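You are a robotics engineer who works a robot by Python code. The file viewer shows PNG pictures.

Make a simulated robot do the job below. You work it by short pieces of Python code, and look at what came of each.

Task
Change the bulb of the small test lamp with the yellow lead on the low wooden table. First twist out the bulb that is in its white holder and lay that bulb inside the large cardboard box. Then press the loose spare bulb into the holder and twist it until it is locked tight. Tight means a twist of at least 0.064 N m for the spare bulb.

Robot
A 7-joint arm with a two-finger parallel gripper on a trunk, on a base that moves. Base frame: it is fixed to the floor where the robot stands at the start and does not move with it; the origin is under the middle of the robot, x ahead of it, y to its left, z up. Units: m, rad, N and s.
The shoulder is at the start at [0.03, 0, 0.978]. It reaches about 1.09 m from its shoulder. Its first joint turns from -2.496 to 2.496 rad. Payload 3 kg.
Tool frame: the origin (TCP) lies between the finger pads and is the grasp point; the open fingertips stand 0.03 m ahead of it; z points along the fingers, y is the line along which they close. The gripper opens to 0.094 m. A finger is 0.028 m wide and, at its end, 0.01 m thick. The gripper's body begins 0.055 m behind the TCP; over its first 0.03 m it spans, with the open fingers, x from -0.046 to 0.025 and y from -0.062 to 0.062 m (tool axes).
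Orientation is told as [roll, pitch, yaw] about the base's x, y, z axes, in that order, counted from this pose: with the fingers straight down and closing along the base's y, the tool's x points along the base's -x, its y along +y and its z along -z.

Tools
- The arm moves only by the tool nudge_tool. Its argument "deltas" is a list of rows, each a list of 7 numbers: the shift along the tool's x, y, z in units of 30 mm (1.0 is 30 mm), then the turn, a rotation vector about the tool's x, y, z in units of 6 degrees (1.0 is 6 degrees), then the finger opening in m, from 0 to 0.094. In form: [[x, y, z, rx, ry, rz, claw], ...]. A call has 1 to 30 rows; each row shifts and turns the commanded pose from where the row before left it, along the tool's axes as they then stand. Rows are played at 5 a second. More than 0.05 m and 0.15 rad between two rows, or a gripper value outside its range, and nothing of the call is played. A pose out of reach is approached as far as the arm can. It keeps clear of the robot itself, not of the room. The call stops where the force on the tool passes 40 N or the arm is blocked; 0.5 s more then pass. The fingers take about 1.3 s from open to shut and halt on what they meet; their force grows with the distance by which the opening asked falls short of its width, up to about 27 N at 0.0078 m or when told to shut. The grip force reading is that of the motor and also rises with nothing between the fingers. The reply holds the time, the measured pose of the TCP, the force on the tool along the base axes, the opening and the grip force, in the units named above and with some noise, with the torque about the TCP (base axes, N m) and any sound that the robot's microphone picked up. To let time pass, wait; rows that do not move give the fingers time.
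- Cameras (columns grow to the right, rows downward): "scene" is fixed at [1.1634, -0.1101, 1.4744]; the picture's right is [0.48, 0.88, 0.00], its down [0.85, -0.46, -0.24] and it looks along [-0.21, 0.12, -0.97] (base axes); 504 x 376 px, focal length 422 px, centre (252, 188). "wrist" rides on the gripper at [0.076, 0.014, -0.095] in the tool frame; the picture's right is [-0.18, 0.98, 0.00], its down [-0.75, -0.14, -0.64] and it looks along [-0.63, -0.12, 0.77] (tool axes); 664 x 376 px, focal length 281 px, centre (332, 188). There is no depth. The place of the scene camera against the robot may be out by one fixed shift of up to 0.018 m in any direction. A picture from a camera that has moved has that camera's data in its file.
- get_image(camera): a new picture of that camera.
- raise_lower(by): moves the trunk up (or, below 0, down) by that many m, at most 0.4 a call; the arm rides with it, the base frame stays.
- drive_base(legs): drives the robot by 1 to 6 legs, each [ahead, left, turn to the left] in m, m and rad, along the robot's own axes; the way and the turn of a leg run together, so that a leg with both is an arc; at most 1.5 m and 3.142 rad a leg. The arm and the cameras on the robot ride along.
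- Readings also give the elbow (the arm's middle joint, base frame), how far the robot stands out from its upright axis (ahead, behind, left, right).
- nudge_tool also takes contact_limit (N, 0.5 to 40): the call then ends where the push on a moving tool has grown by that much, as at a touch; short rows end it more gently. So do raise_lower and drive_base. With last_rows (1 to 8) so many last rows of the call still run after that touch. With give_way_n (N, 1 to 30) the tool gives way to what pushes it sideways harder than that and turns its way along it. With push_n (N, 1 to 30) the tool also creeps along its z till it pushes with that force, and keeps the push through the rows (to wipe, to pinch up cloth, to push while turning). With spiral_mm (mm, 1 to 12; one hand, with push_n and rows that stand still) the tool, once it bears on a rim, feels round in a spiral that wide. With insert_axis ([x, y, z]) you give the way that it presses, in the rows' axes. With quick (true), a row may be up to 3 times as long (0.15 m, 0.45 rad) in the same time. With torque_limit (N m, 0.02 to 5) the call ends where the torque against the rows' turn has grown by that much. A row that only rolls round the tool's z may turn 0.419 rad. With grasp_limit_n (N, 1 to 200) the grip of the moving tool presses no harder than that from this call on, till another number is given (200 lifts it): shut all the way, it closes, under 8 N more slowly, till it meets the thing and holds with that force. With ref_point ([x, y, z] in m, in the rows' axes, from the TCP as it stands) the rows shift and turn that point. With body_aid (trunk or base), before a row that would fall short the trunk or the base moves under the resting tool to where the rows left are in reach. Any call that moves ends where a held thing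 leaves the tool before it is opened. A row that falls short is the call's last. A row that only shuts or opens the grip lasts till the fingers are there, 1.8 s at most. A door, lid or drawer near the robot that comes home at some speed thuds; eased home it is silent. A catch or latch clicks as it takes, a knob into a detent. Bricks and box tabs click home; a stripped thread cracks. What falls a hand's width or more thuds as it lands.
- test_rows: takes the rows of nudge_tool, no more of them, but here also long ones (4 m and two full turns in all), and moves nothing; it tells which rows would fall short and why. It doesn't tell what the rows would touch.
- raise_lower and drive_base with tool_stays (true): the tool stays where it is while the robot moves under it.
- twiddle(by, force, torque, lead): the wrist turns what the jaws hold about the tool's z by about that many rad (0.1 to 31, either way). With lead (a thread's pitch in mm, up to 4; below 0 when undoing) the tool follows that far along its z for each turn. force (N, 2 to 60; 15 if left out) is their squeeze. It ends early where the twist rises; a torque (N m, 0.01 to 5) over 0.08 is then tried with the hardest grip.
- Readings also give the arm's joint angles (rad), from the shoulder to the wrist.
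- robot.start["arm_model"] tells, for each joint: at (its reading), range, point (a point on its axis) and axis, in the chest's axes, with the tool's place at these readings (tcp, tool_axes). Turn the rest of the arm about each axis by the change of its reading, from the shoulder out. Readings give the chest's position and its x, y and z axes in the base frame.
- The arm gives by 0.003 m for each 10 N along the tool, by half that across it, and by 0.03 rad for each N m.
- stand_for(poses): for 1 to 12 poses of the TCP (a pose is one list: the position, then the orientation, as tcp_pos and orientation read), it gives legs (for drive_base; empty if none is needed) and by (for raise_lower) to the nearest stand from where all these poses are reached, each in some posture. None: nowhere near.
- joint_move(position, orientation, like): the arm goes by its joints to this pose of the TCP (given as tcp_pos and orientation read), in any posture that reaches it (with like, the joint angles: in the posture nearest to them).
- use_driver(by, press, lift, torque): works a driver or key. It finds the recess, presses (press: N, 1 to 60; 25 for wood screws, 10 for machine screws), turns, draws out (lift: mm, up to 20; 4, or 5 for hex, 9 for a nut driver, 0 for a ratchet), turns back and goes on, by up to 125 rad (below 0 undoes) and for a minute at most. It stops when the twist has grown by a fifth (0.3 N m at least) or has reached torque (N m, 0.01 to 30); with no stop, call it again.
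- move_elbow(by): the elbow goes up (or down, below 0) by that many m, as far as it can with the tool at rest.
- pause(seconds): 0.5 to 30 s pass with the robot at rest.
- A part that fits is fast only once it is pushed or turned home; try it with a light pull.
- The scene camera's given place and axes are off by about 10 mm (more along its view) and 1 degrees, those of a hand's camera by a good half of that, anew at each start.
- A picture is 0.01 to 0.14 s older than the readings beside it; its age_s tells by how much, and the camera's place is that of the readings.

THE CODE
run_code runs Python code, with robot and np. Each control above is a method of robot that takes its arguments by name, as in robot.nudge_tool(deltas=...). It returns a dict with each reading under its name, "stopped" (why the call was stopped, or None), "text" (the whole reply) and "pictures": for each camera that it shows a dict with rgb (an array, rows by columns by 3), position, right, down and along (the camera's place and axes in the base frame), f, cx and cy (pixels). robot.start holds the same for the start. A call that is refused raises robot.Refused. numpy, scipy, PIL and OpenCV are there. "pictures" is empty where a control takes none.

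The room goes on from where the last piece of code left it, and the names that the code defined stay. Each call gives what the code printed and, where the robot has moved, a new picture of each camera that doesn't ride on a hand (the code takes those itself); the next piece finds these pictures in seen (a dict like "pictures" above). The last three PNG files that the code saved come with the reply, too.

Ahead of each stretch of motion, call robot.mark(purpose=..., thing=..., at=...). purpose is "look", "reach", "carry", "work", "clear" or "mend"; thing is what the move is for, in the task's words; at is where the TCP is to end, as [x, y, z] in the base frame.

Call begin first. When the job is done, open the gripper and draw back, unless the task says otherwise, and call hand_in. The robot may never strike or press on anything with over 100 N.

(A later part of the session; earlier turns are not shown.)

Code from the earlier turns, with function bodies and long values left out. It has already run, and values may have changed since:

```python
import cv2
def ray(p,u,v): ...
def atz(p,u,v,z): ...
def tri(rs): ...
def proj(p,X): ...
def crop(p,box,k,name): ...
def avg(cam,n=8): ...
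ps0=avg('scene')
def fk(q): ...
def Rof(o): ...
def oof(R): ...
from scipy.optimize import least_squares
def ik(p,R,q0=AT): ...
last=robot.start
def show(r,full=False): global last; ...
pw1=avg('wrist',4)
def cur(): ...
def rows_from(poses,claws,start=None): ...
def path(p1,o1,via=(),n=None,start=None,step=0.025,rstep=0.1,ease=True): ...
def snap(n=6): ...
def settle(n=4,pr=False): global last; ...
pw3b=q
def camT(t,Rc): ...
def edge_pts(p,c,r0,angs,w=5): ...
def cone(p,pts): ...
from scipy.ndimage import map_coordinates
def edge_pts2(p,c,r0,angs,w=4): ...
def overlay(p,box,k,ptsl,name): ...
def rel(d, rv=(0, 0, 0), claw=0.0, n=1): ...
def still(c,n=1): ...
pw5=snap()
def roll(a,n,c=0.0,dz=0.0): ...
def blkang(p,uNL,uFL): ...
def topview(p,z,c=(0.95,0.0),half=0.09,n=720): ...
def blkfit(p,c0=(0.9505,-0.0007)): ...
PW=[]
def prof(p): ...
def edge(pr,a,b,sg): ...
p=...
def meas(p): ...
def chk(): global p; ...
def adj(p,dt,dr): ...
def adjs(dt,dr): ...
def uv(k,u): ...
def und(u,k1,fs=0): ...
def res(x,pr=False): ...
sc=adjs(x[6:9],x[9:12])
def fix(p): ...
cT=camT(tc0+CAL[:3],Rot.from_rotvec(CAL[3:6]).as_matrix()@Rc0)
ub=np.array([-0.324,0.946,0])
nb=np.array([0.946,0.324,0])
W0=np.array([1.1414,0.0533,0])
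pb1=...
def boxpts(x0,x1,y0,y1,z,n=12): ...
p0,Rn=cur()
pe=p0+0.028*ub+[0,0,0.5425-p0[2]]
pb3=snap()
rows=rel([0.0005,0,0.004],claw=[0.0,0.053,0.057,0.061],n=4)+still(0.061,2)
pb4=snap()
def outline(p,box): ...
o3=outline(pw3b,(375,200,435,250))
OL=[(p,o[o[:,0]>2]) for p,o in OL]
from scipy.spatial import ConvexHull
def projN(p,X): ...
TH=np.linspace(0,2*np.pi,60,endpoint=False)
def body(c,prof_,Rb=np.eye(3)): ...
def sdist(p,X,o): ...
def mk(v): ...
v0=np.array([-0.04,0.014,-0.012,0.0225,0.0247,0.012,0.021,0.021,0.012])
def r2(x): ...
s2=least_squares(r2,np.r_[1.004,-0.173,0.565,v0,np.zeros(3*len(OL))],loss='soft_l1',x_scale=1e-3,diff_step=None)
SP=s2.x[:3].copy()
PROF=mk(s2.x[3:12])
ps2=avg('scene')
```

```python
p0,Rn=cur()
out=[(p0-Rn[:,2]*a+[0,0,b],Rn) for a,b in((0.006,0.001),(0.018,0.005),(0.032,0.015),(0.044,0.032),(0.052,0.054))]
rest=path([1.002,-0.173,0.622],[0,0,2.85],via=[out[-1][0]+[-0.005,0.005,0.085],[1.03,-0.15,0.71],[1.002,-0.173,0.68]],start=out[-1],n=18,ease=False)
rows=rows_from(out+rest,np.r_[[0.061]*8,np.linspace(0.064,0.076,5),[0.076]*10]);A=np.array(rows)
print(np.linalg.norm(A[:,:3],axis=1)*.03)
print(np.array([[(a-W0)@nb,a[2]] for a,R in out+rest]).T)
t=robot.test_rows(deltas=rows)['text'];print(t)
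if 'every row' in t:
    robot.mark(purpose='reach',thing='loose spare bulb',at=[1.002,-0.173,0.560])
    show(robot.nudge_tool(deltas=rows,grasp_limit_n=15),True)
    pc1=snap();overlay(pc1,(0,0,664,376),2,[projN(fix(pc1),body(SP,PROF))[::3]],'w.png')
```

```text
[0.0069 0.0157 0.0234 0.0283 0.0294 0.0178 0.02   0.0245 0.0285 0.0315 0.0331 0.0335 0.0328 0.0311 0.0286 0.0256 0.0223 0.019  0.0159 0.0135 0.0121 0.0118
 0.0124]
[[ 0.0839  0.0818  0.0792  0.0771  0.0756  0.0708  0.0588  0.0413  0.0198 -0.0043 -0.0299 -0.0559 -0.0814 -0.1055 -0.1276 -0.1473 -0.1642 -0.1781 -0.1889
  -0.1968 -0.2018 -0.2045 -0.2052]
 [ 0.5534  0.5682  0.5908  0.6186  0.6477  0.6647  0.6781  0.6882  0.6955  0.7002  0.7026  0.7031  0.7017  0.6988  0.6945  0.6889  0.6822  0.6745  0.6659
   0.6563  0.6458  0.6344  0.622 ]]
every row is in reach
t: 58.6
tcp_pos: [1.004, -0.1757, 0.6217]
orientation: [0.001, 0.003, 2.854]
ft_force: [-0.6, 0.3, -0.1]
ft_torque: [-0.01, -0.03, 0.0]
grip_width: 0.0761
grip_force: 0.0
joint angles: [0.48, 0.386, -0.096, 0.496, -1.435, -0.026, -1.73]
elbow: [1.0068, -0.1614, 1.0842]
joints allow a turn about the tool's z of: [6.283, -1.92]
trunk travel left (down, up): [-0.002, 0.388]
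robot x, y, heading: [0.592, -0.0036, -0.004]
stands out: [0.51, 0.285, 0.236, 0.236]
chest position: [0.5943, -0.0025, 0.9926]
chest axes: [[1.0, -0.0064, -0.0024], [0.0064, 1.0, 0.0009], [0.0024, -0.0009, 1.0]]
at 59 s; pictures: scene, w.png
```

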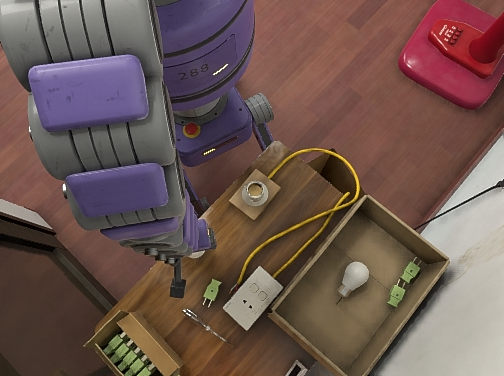

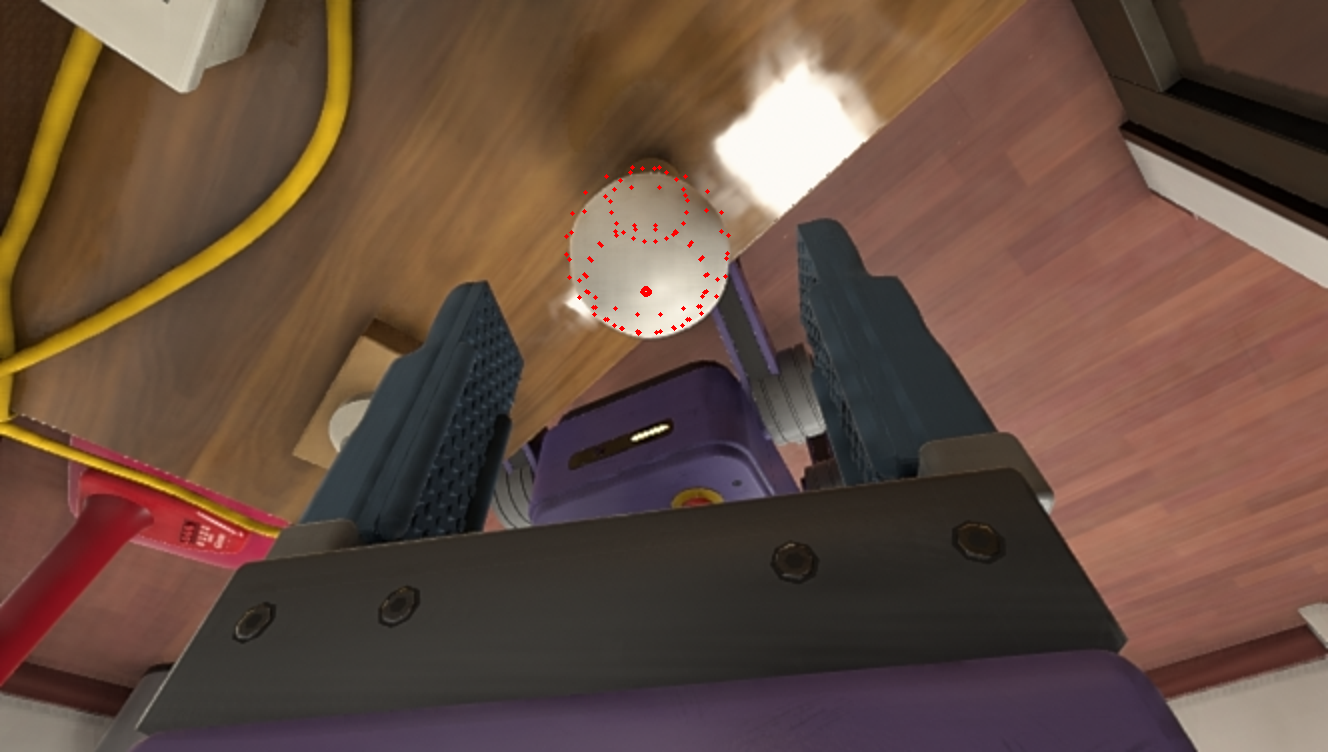

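```python
OL.append((pc1,edge_pts2(pc1,(325,128),40.5,np.radians(np.r_[np.arange(-60,125,6),np.arange(165,240,6)]),3)))
v0=np.array([-0.034,0.0137,-0.012,0.0225,0.0247,0.012,0.0215,0.021,0.013])
def r2(x):
    X=body(x[:3],mk(x[3:12]));r=[]
    for i,(p,o) in enumerate(OL): r.append(sdist(fix(p),X+x[12+3*i:15+3*i],o)+(0.3 if i<6 else 0))
    return np.r_[np.concatenate(r),x[12:]/0.0007,(x[3:12]-v0)/0.002]
s2=least_squares(r2,np.r_[1.002,-0.173,0.556,v0,np.zeros(3*len(OL))],loss='soft_l1',x_scale=1e-4)
print(s2.x[:3],s2.x[3:12],s2.x[12:].reshape(-1,3)[-1],np.std(s2.fun)); SP=s2.x[:3].copy();PROF=mk(s2.x[3:12])
def intool(p,pts):
    s=least_squares(lambda c:sdist(cT,body(c,PROF,np.diag([1,-1,-1])),pts),[0,0,0.02],loss='soft_l1',f_scale=0.5,x_scale=1e-3);return s.x,np.median(np.abs(s.fun))
HA=np.radians(np.r_[np.arange(-65,-35,4),np.arange(25,140,4),np.arange(170,245,4)])
for q in(pw5,PW[1],PW[5]): print('old held',intool(q,edge_pts2(q,(323,180),55,HA,5)))
c,e=intool(pc1,OL[-1][1]);P,R=cur();print(c,e,P+R@c)
```

```text
[ 1.0015 -0.1726  0.5555] [-0.0341  0.0134 -0.0098  0.0227  0.0251  0.0099  0.0237  0.0201  0.017 ] [-0.0018 -0.0001 -0.0006] 0.32979109844842164
old held (array([-0.001 , -0.0004,  0.0084]), np.float64(0.19730674577550644))
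old held (array([-0.0008, -0.0001,  0.008 ]), np.float64(0.17796775940348653))
old held (array([-0.001 , -0.0002,  0.0085]), np.float64(0.1292249308216924))
[-0.0065 -0.0015  0.0667] 0.08056995083393748 [ 0.9983 -0.1725  0.555 ]
at 59 s; pictures: none, as the robot has not moved
```

```python
robot.mark(purpose='reach',thing='loose spare bulb',at=[1.000,-0.173,0.560])
ps_=path([1.000,-0.1732,0.561],[0,0,2.854],via=[[1.000,-0.1732,0.60]],n=6)
show(robot.nudge_tool(deltas=rows_from(ps_,[0.076,0.076,0.072,0.068,0.064,0.064])+still(0.064,1)),True)
pc2=snap()
def globe(p,c0):
    c=np.array(c0,float)
    for w in(9,4):
        u=proj(cT,c);r0=0.0252*cT['f']/np.linalg.norm(c-cT['position'])*1.01
        pts=edge_pts2(p,u,r0,HA,w);c,e=intool(p,pts)
    overlay(p,(215,40,440,260),4,[pts,projN(cT,body(c,PROF,np.diag([1,-1,-1])))[::3]],'w.png')
    return c,e
P,R=cur();c,e=globe(pc2,R.T@(np.array([0.9995,-0.1725,0.555])-P));print(c,e,P+R@c)
```

```text
t: 60.5
tcp_pos: [0.9976, -0.1717, 0.5613]
orientation: [-0.01, -0.003, 2.857]
ft_force: [-0.2, -0.6, 0.6]
ft_torque: [0.02, -0.02, -0.02]
grip_width: 0.0641
grip_force: 0.0
joint angles: [0.656, 0.442, -0.302, 0.459, -1.19, -0.052, -1.745]
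elbow: [1.0103, -0.1499, 1.0257]
joints allow a turn about the tool's z of: [6.283, -2.094]
trunk travel left (down, up): [-0.002, 0.388]
robot x, y, heading: [0.592, -0.0036, -0.004]
stands out: [0.505, 0.285, 0.236, 0.236]
chest position: [0.5944, -0.0026, 0.9926]
chest axes: [[1.0, -0.0062, -0.0023], [0.0062, 1.0, 0.0009], [0.0023, -0.0009, 1.0]]
[0.0008 0.0015 0.0053] 0.15399470382684655 [ 0.9979 -0.1733  0.5559]
at 60 s; pictures: scene, w.png
```

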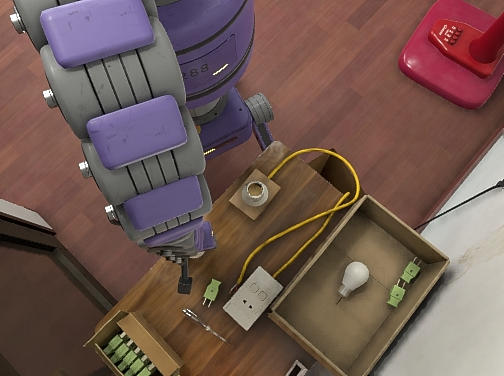

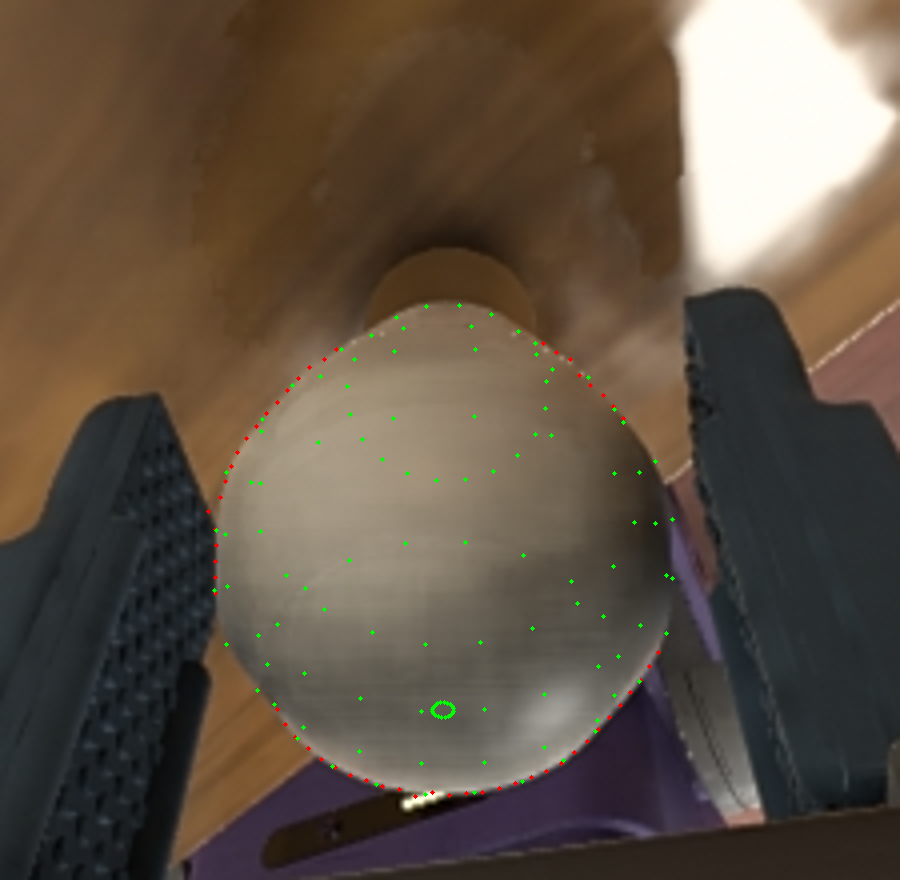

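```python
P,R=cur()
rows=rows_from([(P+R@[0.0014,0.0014,0],Rof([-0.002,0,2.857]))],0.057)+still(0.057,1)
show(robot.nudge_tool(deltas=rows))
pc3=snap();c,e=globe(pc3,[0,0,0.0055]);print(c,e)
if abs(c[0]+0.001)<0.0015 and abs(c[1])<0.0015:
    show(robot.nudge_tool(deltas=still(0.0,1)+still(0.0,2),grasp_limit_n=17),True)
    pc4=snap();c,e=globe(pc4,[0,0,0.0055]);print(c,e)
    crop(np.hstack([q['rgb'][80:160,280:370] for q in(pc3,pc4,pb1)]),(0,0,270,80),6,'t.png')
```

```text
{'t': 61.0, 'stopped': None, 'tcp_pos': [0.9994, -0.1746, 0.5614], 'orientation': [0.002, 0.002, 2.856], 'ft_force': [0.6, -0.3, 0.7], 'ft_torque': [-0.01, 0.0, 0.01], 'grip_width': 0.0568, 'grip_force': 0.0}
[-0.0009 -0.0012  0.0055] 0.12803459716366206
t: 62.4
tcp_pos: [0.9993, -0.1744, 0.5612]
orientation: [0.004, 0.002, 2.856]
ft_force: [0.3, -1.2, 0.3]
mean force: [0.05, 0.18, 0.07]
ft_torque: [0.01, 0.02, 0.0]
grip_width: 0.0488
grip_force: 15.7
joint angles: [0.668, 0.442, -0.314, 0.457, -1.175, -0.052, -1.744]
elbow: [1.009, -0.1433, 1.0215]
joints allow a turn about the tool's z of: [6.283, -2.094]
trunk travel left (down, up): [-0.002, 0.388]
robot x, y, heading: [0.592, -0.0036, -0.004]
stands out: [0.505, 0.285, 0.236, 0.236]
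chest position: [0.5944, -0.0026, 0.9926]
chest axes: [[1.0, -0.0062, -0.0024], [0.0062, 1.0, 0.0009], [0.0024, -0.0009, 1.0]]
[-0.0009 -0.0002  0.0051] 0.1862276342792768
at 62 s; pictures: scene, w.png, t.png
```

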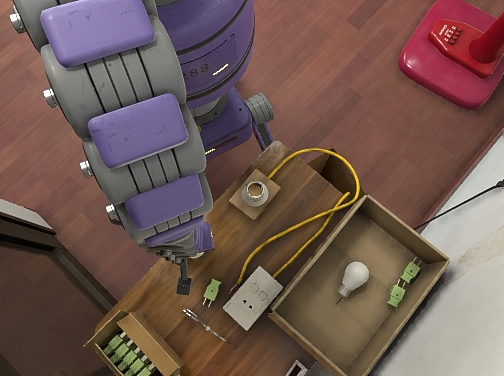

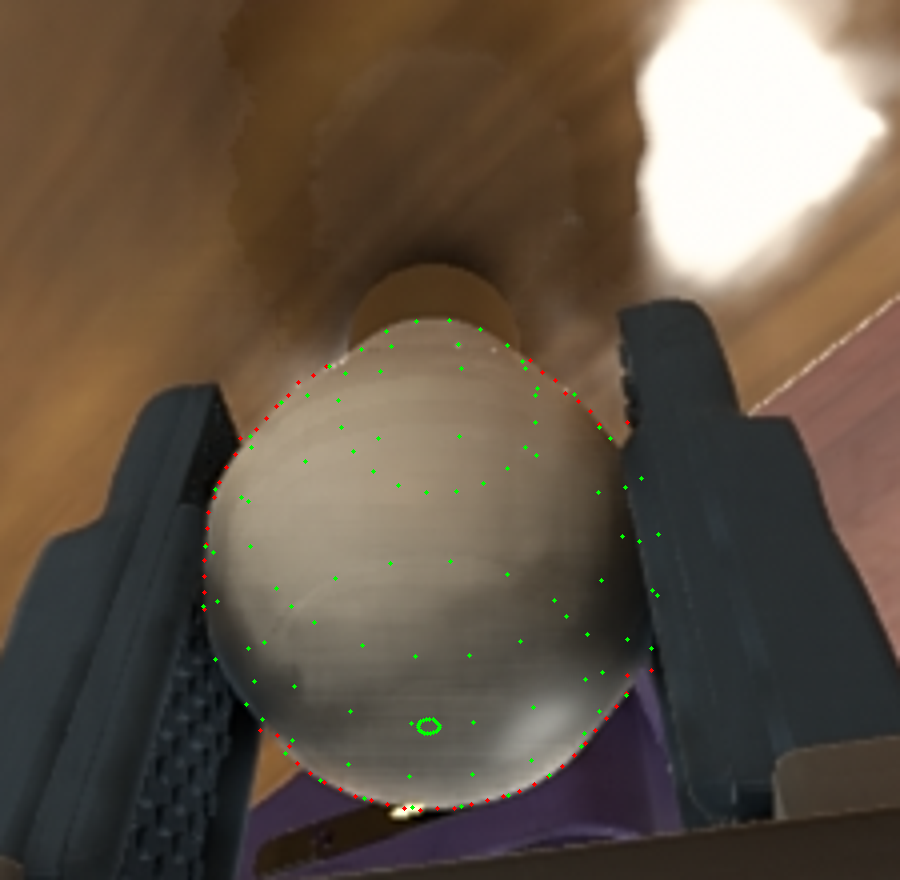

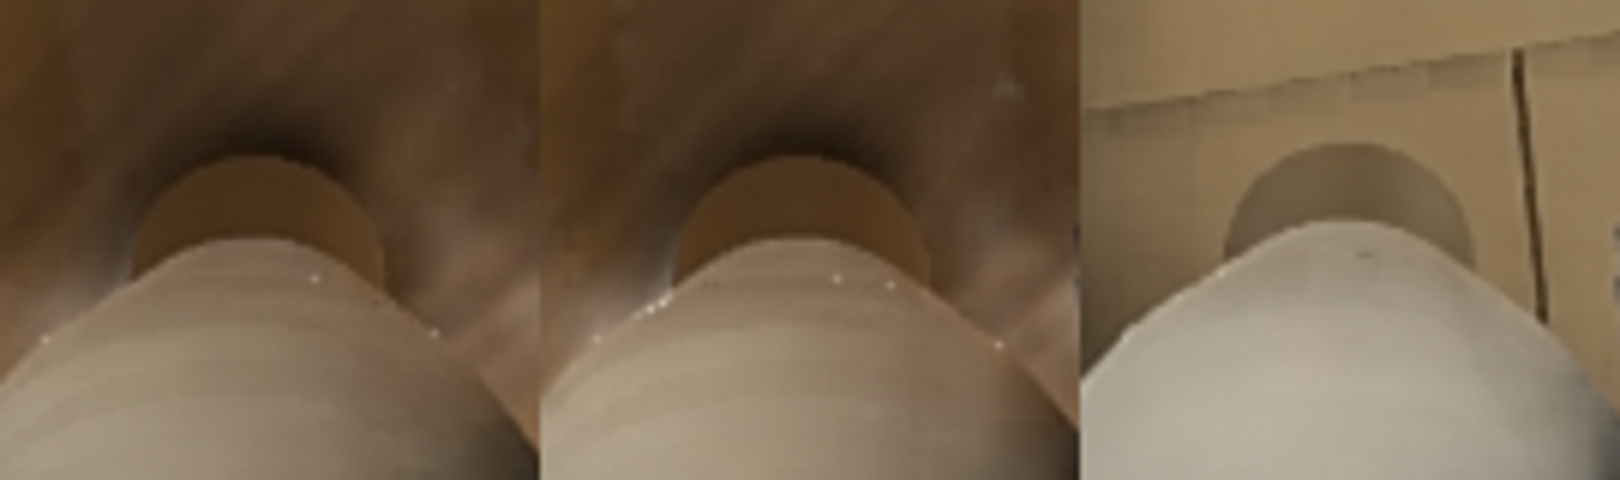

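```python
def circ_edges(p,cam,c,r,angs,w=3,sign=0):
    X=np.c_[c[0]+r*np.cos(angs),c[1]+r*np.sin(angs),angs*0+c[2]];X2=np.c_[c[0]+(r+1e-4)*np.cos(angs),c[1]+(r+1e-4)*np.sin(angs),angs*0+c[2]]
    U=projN(cam,X);N=projN(cam,X2)-U;N/=np.linalg.norm(N,axis=1)[:,None];img=p['rgb'][:,:,2].astype(float);out=[]
    for u,n in zip(U,N):
        P=u+np.arange(-w,w,.1)[:,None]*n;g=-np.gradient(map_coordinates(img,[P[:,1]-.5,P[:,0]-.5],order=3));out.append(P[np.argmax(g)])
    return np.array(out)
FA=np.radians(np.r_[np.arange(-100,100,4)])
RF=0.029
def flange(p,c0):
    c=np.array(c0,float)
    for w in(7,3):
        pts=circ_edges(p,cT,c,RF,FA,w)
        s=least_squares(lambda c:(np.linalg.norm(np.array([atz(cT,*u,c[2]) for u in pts])[:,:2]-c[:2],axis=1)-RF)*1500,c,loss='soft_l1',f_scale=.5,x_scale=1e-3);c=s.x
    return c,pts,np.median(np.abs(s.fun))
for q in(pw5,PW[1],PW[2],PW[5],PW[6],PW[7]):
    c,pts,e=flange(q,[0,0,0.085]);print(c,round(e,2),q['tcp'][2]-c[2])
p0,Rn=cur()
up=[(p0+[0,0,h],Rn) for h in(0.004,0.014)]
rest=path([0.9515,-0.0005,0.637],[0,0,3.85],via=[p0+[0,0,0.095],[0.96,-0.03,0.675],[0.9515,-0.0005,0.655]],start=up[-1],n=13,ease=False)
rows=rows_from(up+rest,0.0);A=np.array(rows)
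print(np.linalg.norm(A[:,:3],axis=1)*.03);print(np.array([a for a,R in rest]).T)
t=robot.test_rows(deltas=rows)['text'];print(t)
if 'every row' in t:
    robot.mark(purpose='carry',thing='spare bulb to the white holder',at=[0.9515,-0.0005,0.604])
    show(robot.nudge_tool(deltas=rows+still(0.0,2)),True)
    pd1=snap();c,pts,e=flange(pd1,[0,0,0.115]);print(c,e)
    overlay(pd1,(225,0,425,200),5,[pts,[proj(cT,[-0.001,0,z]) for z in np.arange(0.06,0.13,0.01)]],'w.png')
```

```text
[0.0022 0.0006 0.0748] 0.1 0.526491437516689
[0.0025 0.0005 0.0755] 0.12 0.5257578528644236
[0.0019 0.0005 0.0775] 0.06 0.5262675494487445
[0.0021 0.0005 0.079 ] 0.1 0.5257894857173276
[0.0024 0.0004 0.0803] 0.08 0.5270013352913107
[ 0.0024 -0.0003  0.0844] 0.07 0.5251955519956327
[0.004  0.01   0.0233 0.0225 0.0233 0.024  0.0239 0.0229 0.0209 0.0182 0.0151 0.0119 0.0089 0.0067 0.0057]
[[ 0.998   0.9947  0.9899  0.9843  0.9783  0.9724  0.9669  0.9621  0.9581  0.9551  0.953   0.9518  0.9515]
 [-0.1697 -0.1575 -0.14   -0.1195 -0.0977 -0.0762 -0.0561 -0.0386 -0.0241 -0.0131 -0.0057 -0.0017 -0.0005]
 [ 0.598   0.6166  0.6313  0.6424  0.6503  0.6552  0.6575  0.6576  0.6557  0.6523  0.6478  0.6425  0.637 ]]
every row is in reach
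t: 66.6
tcp_pos: [0.9532, 0.0009, 0.6356]
orientation: [0.001, -0.002, -2.439]
ft_force: [0.7, -0.1, -0.2]
mean force: [0.02, -0.07, -0.22]
ft_torque: [-0.01, 0.01, 0.0]
grip_width: 0.0487
grip_force: 16.2
joint angles: [0.077, 0.351, -0.51, 0.59, -0.764, -0.216, -2.321]
elbow: [0.9547, 0.1203, 1.0656]
joints allow a turn about the tool's z of: [6.283, -0.873]
trunk travel left (down, up): [-0.002, 0.388]
robot x, y, heading: [0.592, -0.0036, -0.004]
stands out: [0.456, 0.284, 0.236, 0.236]
chest position: [0.594, -0.0005, 0.9954]
chest axes: [[1.0, -0.0062, -0.0022], [0.0062, 1.0, -0.0009], [0.0022, 0.0009, 1.0]]
[ 0.0001 -0.0008  0.1096] 0.09544722243955833
at 67 s; pictures: scene, w.png
```

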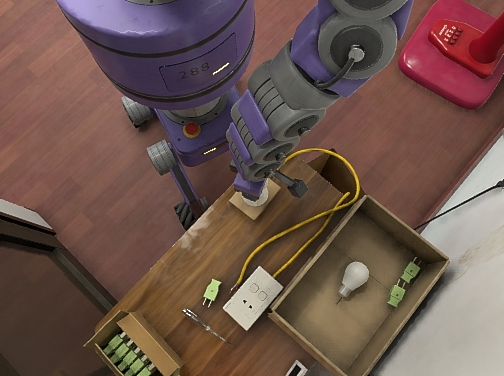

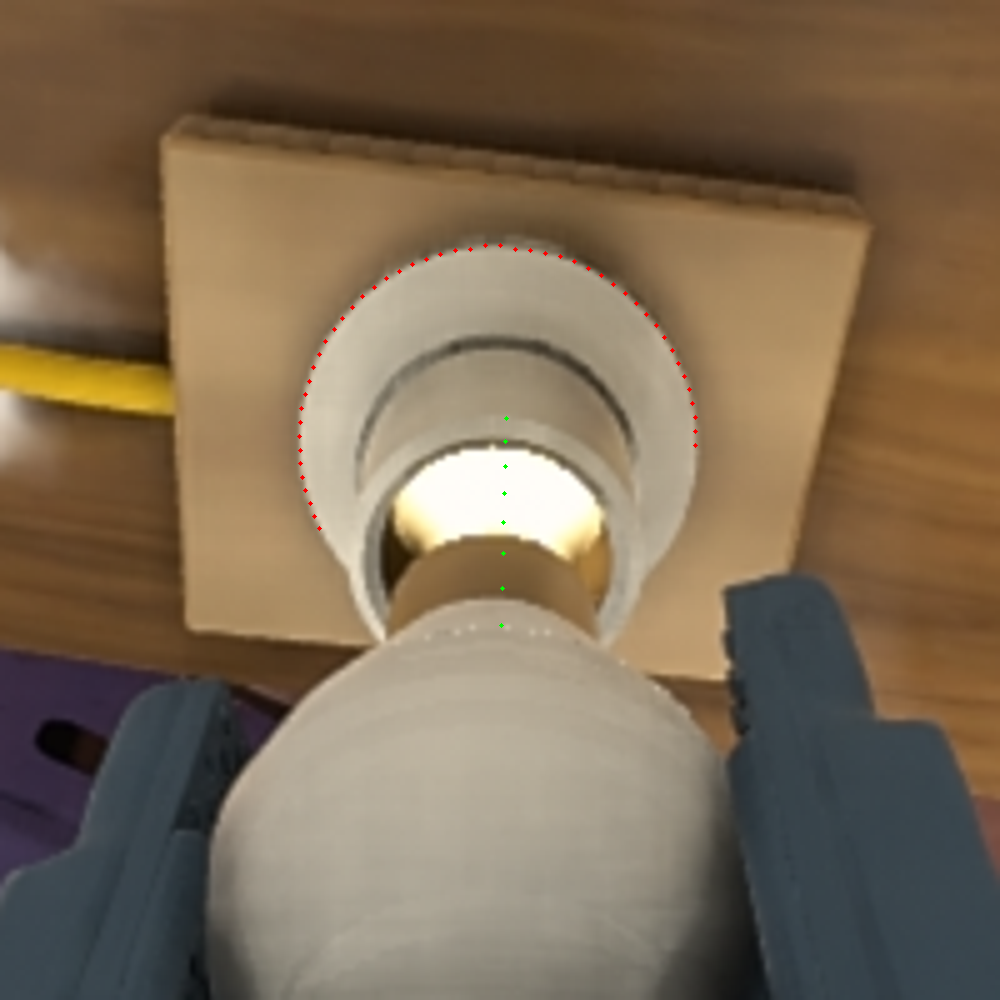

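```python
P,R=cur(); d=R@[-0.0017,-0.0007,0]; d[2]=0
ps_=[(P+d*f+[0,0,-h],R) for f,h in((.6,.004),(1,.009),(1,.014),(1,.019),(1,.024),(1,.028),(1,.031),(1,.033),(1,.035),(1,.037))]
robot.mark(purpose='work',thing='press the spare bulb into the white holder',at=[0.9515,-0.0005,0.604])
show(robot.nudge_tool(deltas=rows_from(ps_,0.0),contact_limit=5),True)
pd2=snap();c,pts,e=flange(pd2,[0.002,0,last['tcp_pos'][2]-0.526]);print(c,e);g,e=globe(pd2,[-0.001,0,0.005]);print(g,'globe-flange',c[2]-g[2],'(old: seated 0.0664, thread start 0.0718)')
print(blkfit(pd2))
crop(np.hstack([q['rgb'][45:160,270:380] for q in(PW[6],pd2)]),(0,0,220,115),6,'t.png')
```

```text
t: 69.2
tcp_pos: [0.9509, -0.0013, 0.6027]
orientation: [0.003, 0.0, -2.439]
ft_force: [-0.9, 0.9, 1.6]
ft_torque: [0.01, -0.07, 0.01]
grip_width: 0.0487
grip_force: 15.9
joint angles: [0.133, 0.386, -0.513, 0.571, -0.656, -0.197, -2.429]
elbow: [0.9646, 0.1072, 1.0366]
joints allow a turn about the tool's z of: [6.283, -0.698]
trunk travel left (down, up): [-0.002, 0.388]
robot x, y, heading: [0.592, -0.0036, -0.004]
stands out: [0.454, 0.284, 0.236, 0.236]
chest position: [0.5939, -0.0003, 0.995]
chest axes: [[1.0, -0.0062, -0.0021], [0.0062, 1.0, -0.0011], [0.0021, 0.0011, 1.0]]
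stopped in row 10: the force on the tool changed by as much as was asked; the commanded pose now lies on the row's line, as far along as the tool got
[ 0.0024 -0.0004  0.0769] 0.08340843872378395
[-0.0012 -0.0004  0.0059] globe-flange 0.07107968931784073 (old: seated 0.0664, thread start 0.0718)
(np.float32(1806.8176), np.float64(3.0), 0.002, 0.001)
at 69 s; pictures: scene, w.png, t.png
```

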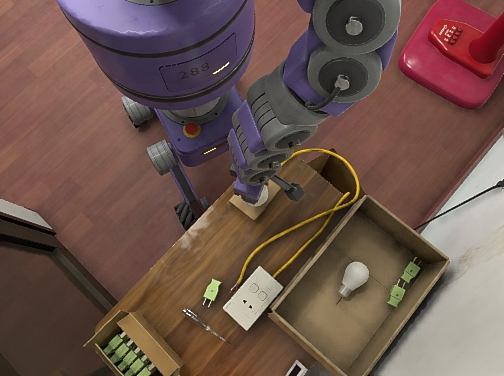

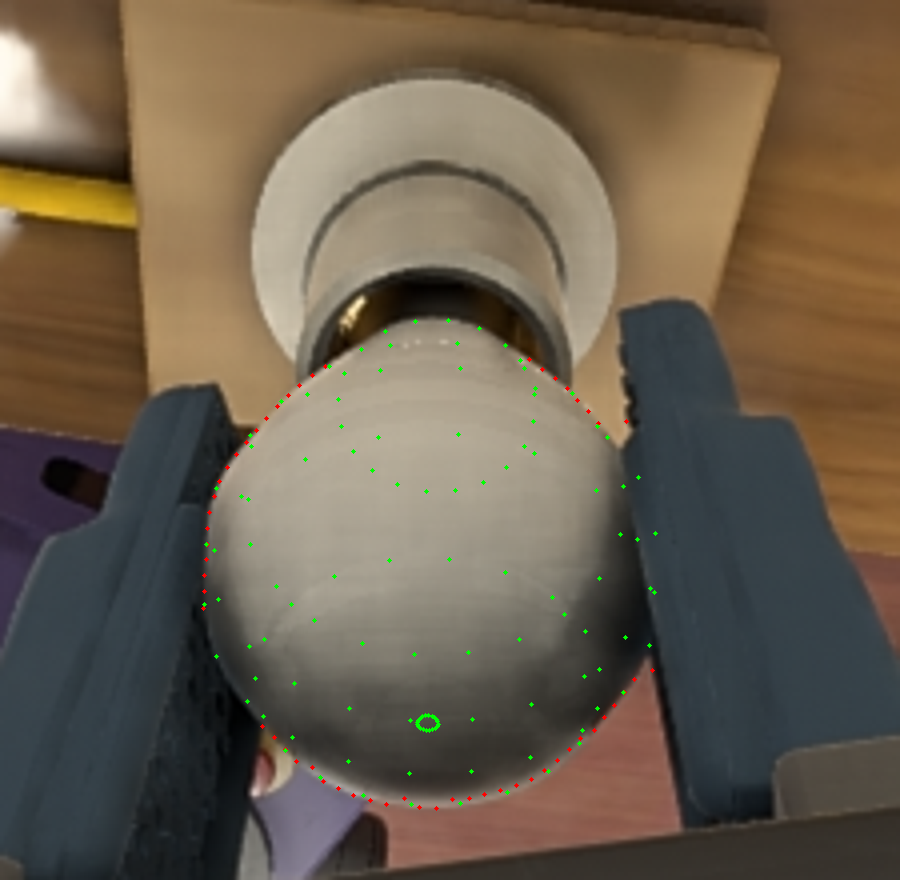

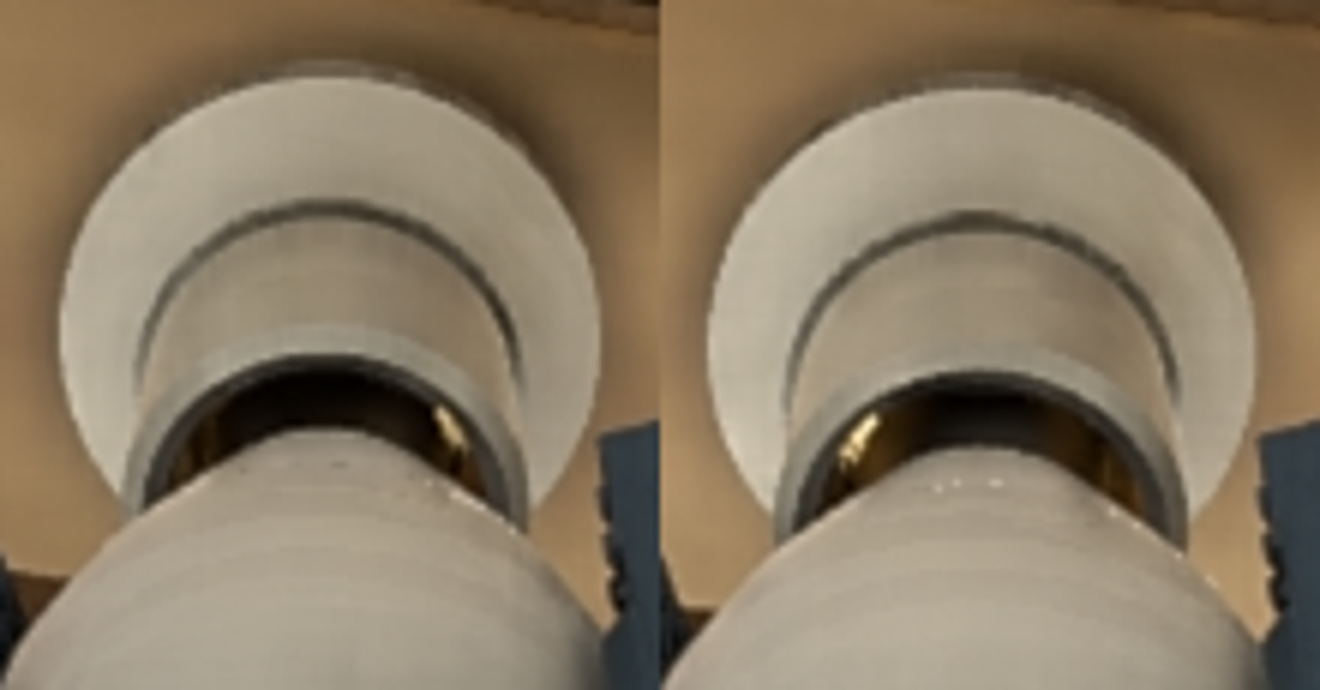

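```python
def meas(p):
    pr=prof(p); return np.array([edge(pr,52,68,1),edge(pr,100,113,-1),edge(pr,115,124,1)])
print(meas(pd2)[2]-meas(pd2)[1])
robot.mark(purpose='work',thing='twist the spare bulb into the white holder',at=[0.951,-0.001,0.5995])
rows=[[0,0,0.0012/0.03,0,0,0,0.0]]+still(0.0,2)+roll(0.3,2)+roll(5.4,21)
t=robot.test_rows(deltas=rows)['text'];print(t)
if 'every row' in t:
    r=show(robot.nudge_tool(deltas=rows,push_n=8,torque_limit=0.12),True);chk()
    c,pts,e=flange(p,[0.002,0,last['tcp_pos'][2]-0.526]);print(c,e)
```

```text
12.801269126860205
every row is in reach
t: 74.8
tcp_pos: [0.9512, -0.0008, 0.599]
orientation: [-0.001, -0.004, -1.848]
ft_force: [-0.1, -1.3, 6.8]
ft_torque: [0.01, 0.0, 0.01]
grip_width: 0.0487
grip_force: 15.3
joint angles: [-0.197, 0.382, 0.639, 0.562, 0.689, -0.223, 0.216]
elbow: [0.9431, -0.125, 1.0233]
joints allow a turn about the tool's z of: [2.793, -6.283]
trunk travel left (down, up): [-0.002, 0.388]
robot x, y, heading: [0.592, -0.0036, -0.004]
stands out: [0.43, 0.284, 0.236, 0.236]
chest position: [0.593, -0.0022, 0.9942]
chest axes: [[1.0, -0.0062, -0.0017], [0.0062, 1.0, 0.0], [0.0017, 0.0, 1.0]]
blk [1898.9607    2.        0.002     0.001 ] [ 61.2748 109.8462 119.7818] gap 9.935559103999395 [141 141 140 141 141 141 148 157 156 157 160 131  61  49  19   2   6   7   8   9   5  33  91 100]
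[0.0023 0.0005 0.0736] 0.08239893909210184
at 75 s; pictures: scene, w.png
```

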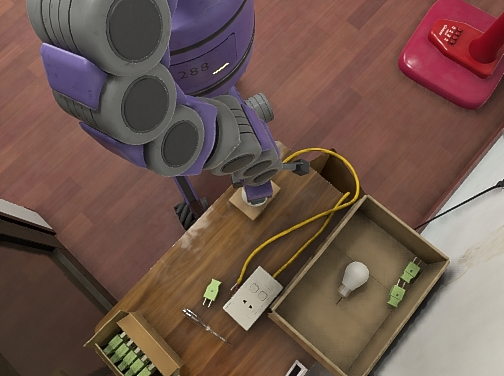

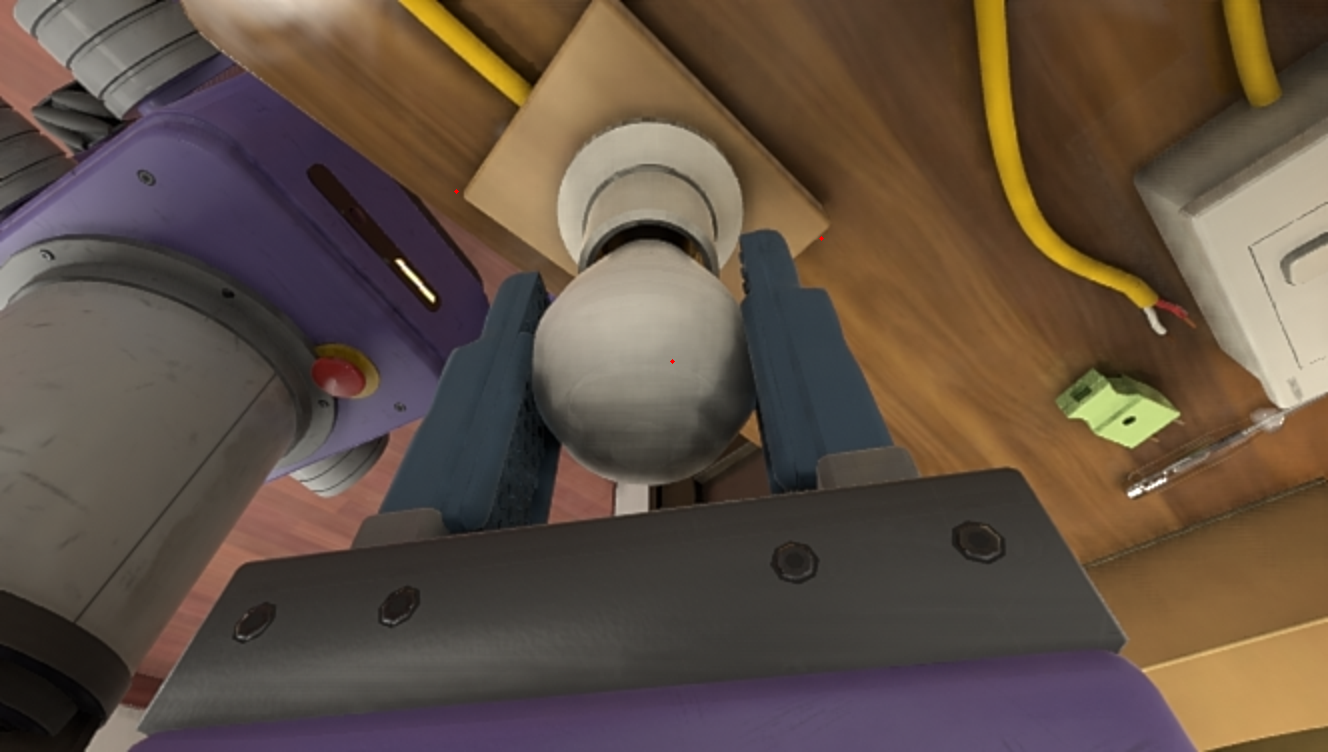

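```python
robot.mark(purpose='work',thing='twist the spare bulb into the white holder (new grip)',at=[0.951,-0.001,0.5995])
rows=[[0,0,-0.0022/0.03,0,0,0,0.0]]+still(0.062,1)+roll(-2.8,7,0.062)
r=show(robot.nudge_tool(deltas=rows),True)
p=snap();g,e=globe(p,[-0.001,0,0.005]);print(g,e);c,pts,e=flange(p,[g[0]+0.003,g[1],last['tcp_pos'][2]-0.526]);print(c,e)
```

```text
t: 77.3
tcp_pos: [0.9509, -0.0019, 0.5983]
orientation: [0.001, 0.0, 0.957]
ft_force: [-0.4, 0.0, -0.1]
ft_torque: [0.01, 0.0, 0.0]
grip_width: 0.0627
grip_force: 0.0
joint angles: [0.031, 0.401, -0.126, 0.572, -0.253, -0.126, -0.522]
elbow: [1.0141, 0.0269, 1.0489]
joints allow a turn about the tool's z of: [5.585, -3.665]
trunk travel left (down, up): [-0.002, 0.388]
robot x, y, heading: [0.592, -0.0036, -0.004]
stands out: [0.495, 0.284, 0.236, 0.236]
chest position: [0.5934, -0.0007, 0.9943]
chest axes: [[1.0, -0.0062, -0.0024], [0.0062, 1.0, -0.0006], [0.0024, 0.0006, 1.0]]
[-0.0011 -0.0004  0.0039] 0.13384859848937936
[0.002  0.     0.0727] 0.052616600900149205
at 77 s; pictures: scene, w.png
```

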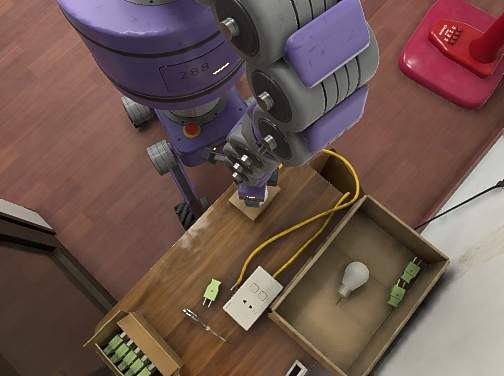

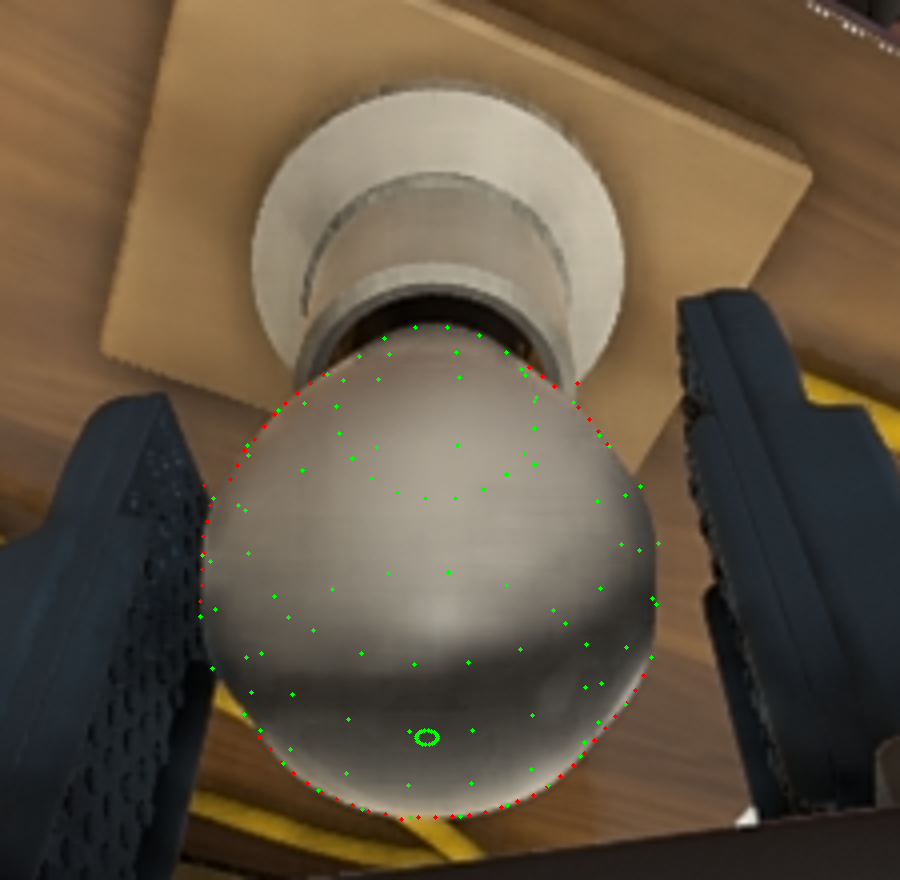

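```python
robot.mark(purpose='work',thing='twist the spare bulb tight in the white holder',at=[0.951,-0.001,0.5962])
r=show(robot.nudge_tool(deltas=still(0.0,1)))
rows=[[0,0,0.0015/0.03,0,0,0,0.0]]+still(0.0,1)+roll(3.0,12)+roll(0.3,2)+roll(0.98,14)
r=show(robot.nudge_tool(deltas=rows,push_n=10,torque_limit=0.09),True)
def meas(p):
    pr=prof(p); return np.array([edge(pr,52,70,1),edge(pr,100,115,-1),edge(pr,117,126,1)])
chk();c,pts,e=flange(p,[0.002,0,last['tcp_pos'][2]-0.526]);print(c,e)
m=settle(6,True)
```

```text
{'t': 78.4, 'stopped': None, 'tcp_pos': [0.9512, -0.0002, 0.5989], 'orientation': [0.001, 0.0, 0.951], 'ft_force': [-0.6, 0.0, -0.2], 'ft_torque': [0.04, 0.0, -0.02], 'grip_width': 0.0484, 'grip_force': 15.7}
t: 83.5
tcp_pos: [0.9528, 0.0001, 0.5956]
orientation: [-0.001, -0.004, -2.602]
ft_force: [0.2, 0.4, 0.8]
ft_torque: [0.0, -0.03, -0.03]
grip_width: 0.0483
grip_force: 15.7
joint angles: [-0.202, 0.386, 0.627, 0.56, 0.688, -0.216, 0.993]
elbow: [0.945, -0.1192, 1.0247]
joints allow a turn about the tool's z of: [1.92, -6.283]
trunk travel left (down, up): [-0.002, 0.388]
robot x, y, heading: [0.592, -0.0036, -0.004]
stands out: [0.46, 0.284, 0.236, 0.236]
chest position: [0.593, -0.0012, 0.9943]
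chest axes: [[1.0, -0.0062, -0.002], [0.0062, 1.0, -0.0001], [0.002, 0.0001, 1.0]]
stopped in row 21: the torque grew by the amount asked; the commanded pose is now the measured one
blk [1210.2964    3.        0.002     0.001 ] [ 62.8394 112.1684 120.3253] gap 8.156835187457943 [124 124 125 126 127 128 128 128 127 131 129 128 131 127  57  37  22   3   1   1   1   9  48  82]
[0.0022 0.0004 0.071 ] 0.06927134863365503
[0.953, -0.0002, 0.5956] [-0.001, -0.004, -2.602] [1.0, 1.3, 0.1] [-0.01, -0.01, 0.03] [-0.202, 0.386, 0.625, 0.56, 0.688, -0.216, 0.993] [0.5931, -0.001, 0.9943] [0.592, -0.0036, -0.004]
[0.9525, -0.0004, 0.5956] [-0.001, -0.002, -2.602] [0.5, 0.6, 0.4] [0.01, -0.03, -0.03] [-0.199, 0.386, 0.627, 0.56, 0.682, -0.218, 0.993] [0.5932, -0.0011, 0.9943] [0.592, -0.0036, -0.004]
[0.9525, -0.0004, 0.5956] [-0.001, -0.004, -2.602] [1.0, 0.4, 0.0] [-0.01, -0.02, 0.0] [-0.199, 0.386, 0.628, 0.56, 0.682, -0.218, 0.993] [0.5932, -0.0011, 0.9943] [0.592, -0.0036, -0.004]
[0.9525, -0.0004, 0.5956] [-0.001, -0.004, -2.602] [0.8, 0.3, 1.1] [0.0, -0.05, 0.02] [-0.201, 0.386, 0.627, 0.56, 0.682, -0.218, 0.993] [0.5931, -0.0011, 0.9943] [0.592, -0.0036, -0.004]
[0.9525, -0.0004, 0.5956] [-0.001, -0.004, -2.602] [0.7, 0.5, 0.6] [-0.02, -0.06, 0.01] [-0.201, 0.386, 0.627, 0.56, 0.682, -0.218, 0.993] [0.5931, -0.0011, 0.9943] [0.592, -0.0036, -0.004]
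[0.9524, -0.0004, 0.5956] [-0.001, -0.004, -2.602] [1.5, 0.4, -0.3] [0.0, 0.01, 0.01] [-0.201, 0.386, 0.627, 0.56, 0.682, -0.218, 0.993] [0.5931, -0.0011, 0.9943] [0.592, -0.0036, -0.004]
mean 86.5 [ 0.9526 -0.0004  0.5956] [-0.001  -0.0037 -2.602 ] [0.9167 0.5833 0.3167] [-0.005  -0.0267  0.0067] 0.0483
at 87 s; pictures: scene, w.png
```

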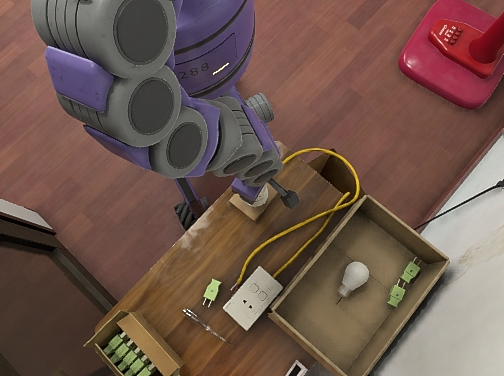

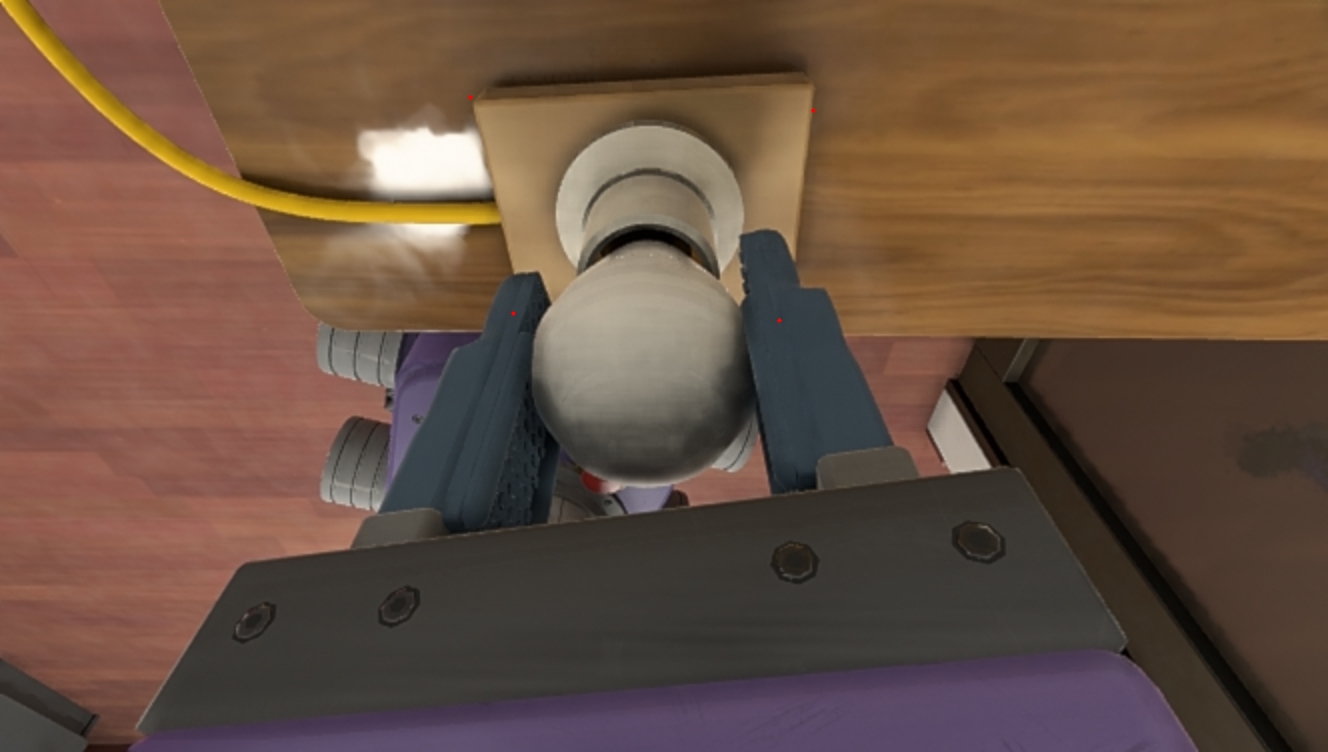

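```python
robot.mark(purpose='work',thing='twist the spare bulb tight in the white holder',at=[0.952,-0.0004,0.5955])
rows=[[0,0,0.0015/0.03,0,0,0,0.0]]*2+still(0.0,2)+roll(0.15,4)
r=show(robot.nudge_tool(deltas=rows,push_n=11,torque_limit=0.18),True)
m=settle(5,True);chk()
```

```text
t: 89.2
tcp_pos: [0.9525, -0.0004, 0.5955]
orientation: [0.0, -0.001, -2.748]
ft_force: [-1.3, 0.6, 9.3]
ft_torque: [-0.04, 0.03, 0.13]
grip_width: 0.0483
grip_force: 15.9
joint angles: [-0.204, 0.386, 0.637, 0.559, 0.686, -0.218, 1.121]
elbow: [0.9435, -0.1239, 1.0221]
joints allow a turn about the tool's z of: [1.745, -6.283]
trunk travel left (down, up): [-0.002, 0.388]
robot x, y, heading: [0.592, -0.0036, -0.004]
stands out: [0.462, 0.284, 0.236, 0.236]
chest position: [0.5925, -0.0003, 0.9936]
chest axes: [[1.0, -0.0062, -0.0014], [0.0062, 1.0, -0.0003], [0.0014, 0.0003, 1.0]]
[0.9525, -0.0004, 0.5955] [0.0, -0.001, -2.748] [-1.4, 1.4, 9.9] [-0.03, -0.03, 0.16] [-0.204, 0.386, 0.637, 0.559, 0.686, -0.218, 1.122] [0.5926, -0.0003, 0.9936] [0.592, -0.0036, -0.004]
[0.9525, -0.0004, 0.5955] [0.0, -0.001, -2.748] [-0.3, 1.2, 10.1] [0.0, -0.02, 0.03] [-0.204, 0.386, 0.637, 0.559, 0.686, -0.218, 1.122] [0.5926, -0.0003, 0.9936] [0.592, -0.0036, -0.004]
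[0.9525, -0.0004, 0.5955] [0.0, -0.001, -2.748] [0.0, 1.8, 9.6] [0.01, -0.02, 0.06] [-0.204, 0.386, 0.637, 0.559, 0.686, -0.218, 1.122] [0.5926, -0.0003, 0.9936] [0.592, -0.0036, -0.004]
[0.9525, -0.0004, 0.5955] [0.0, -0.001, -2.75] [-0.3, 0.2, 9.2] [-0.04, 0.01, 0.08] [-0.204, 0.386, 0.637, 0.559, 0.686, -0.218, 1.122] [0.5926, -0.0003, 0.9936] [0.592, -0.0036, -0.004]
[0.9528, -0.0009, 0.5965] [0.0, -0.001, -2.75] [-0.3, 0.3, 9.7] [-0.03, 0.04, 0.07] [-0.204, 0.386, 0.639, 0.559, 0.686, -0.218, 1.122] [0.5926, -0.0003, 0.9936] [0.592, -0.0036, -0.004]
mean 91.7 [ 0.9526 -0.0005  0.5957] [ 0.     -0.001  -2.7488] [-0.46  0.98  9.7 ] [-0.018 -0.004  0.08 ] 0.0483
blk [1675.9958    3.        0.002     0.    ] [ 62.9431 112.2726 120.6342] gap 8.361586013797293 [117 118 118 118 119 119 120 120 119 133 132 129 133 137  66  39  38   9   1   2   1   3  38  82]
at 92 s; pictures: scene, w.png
```

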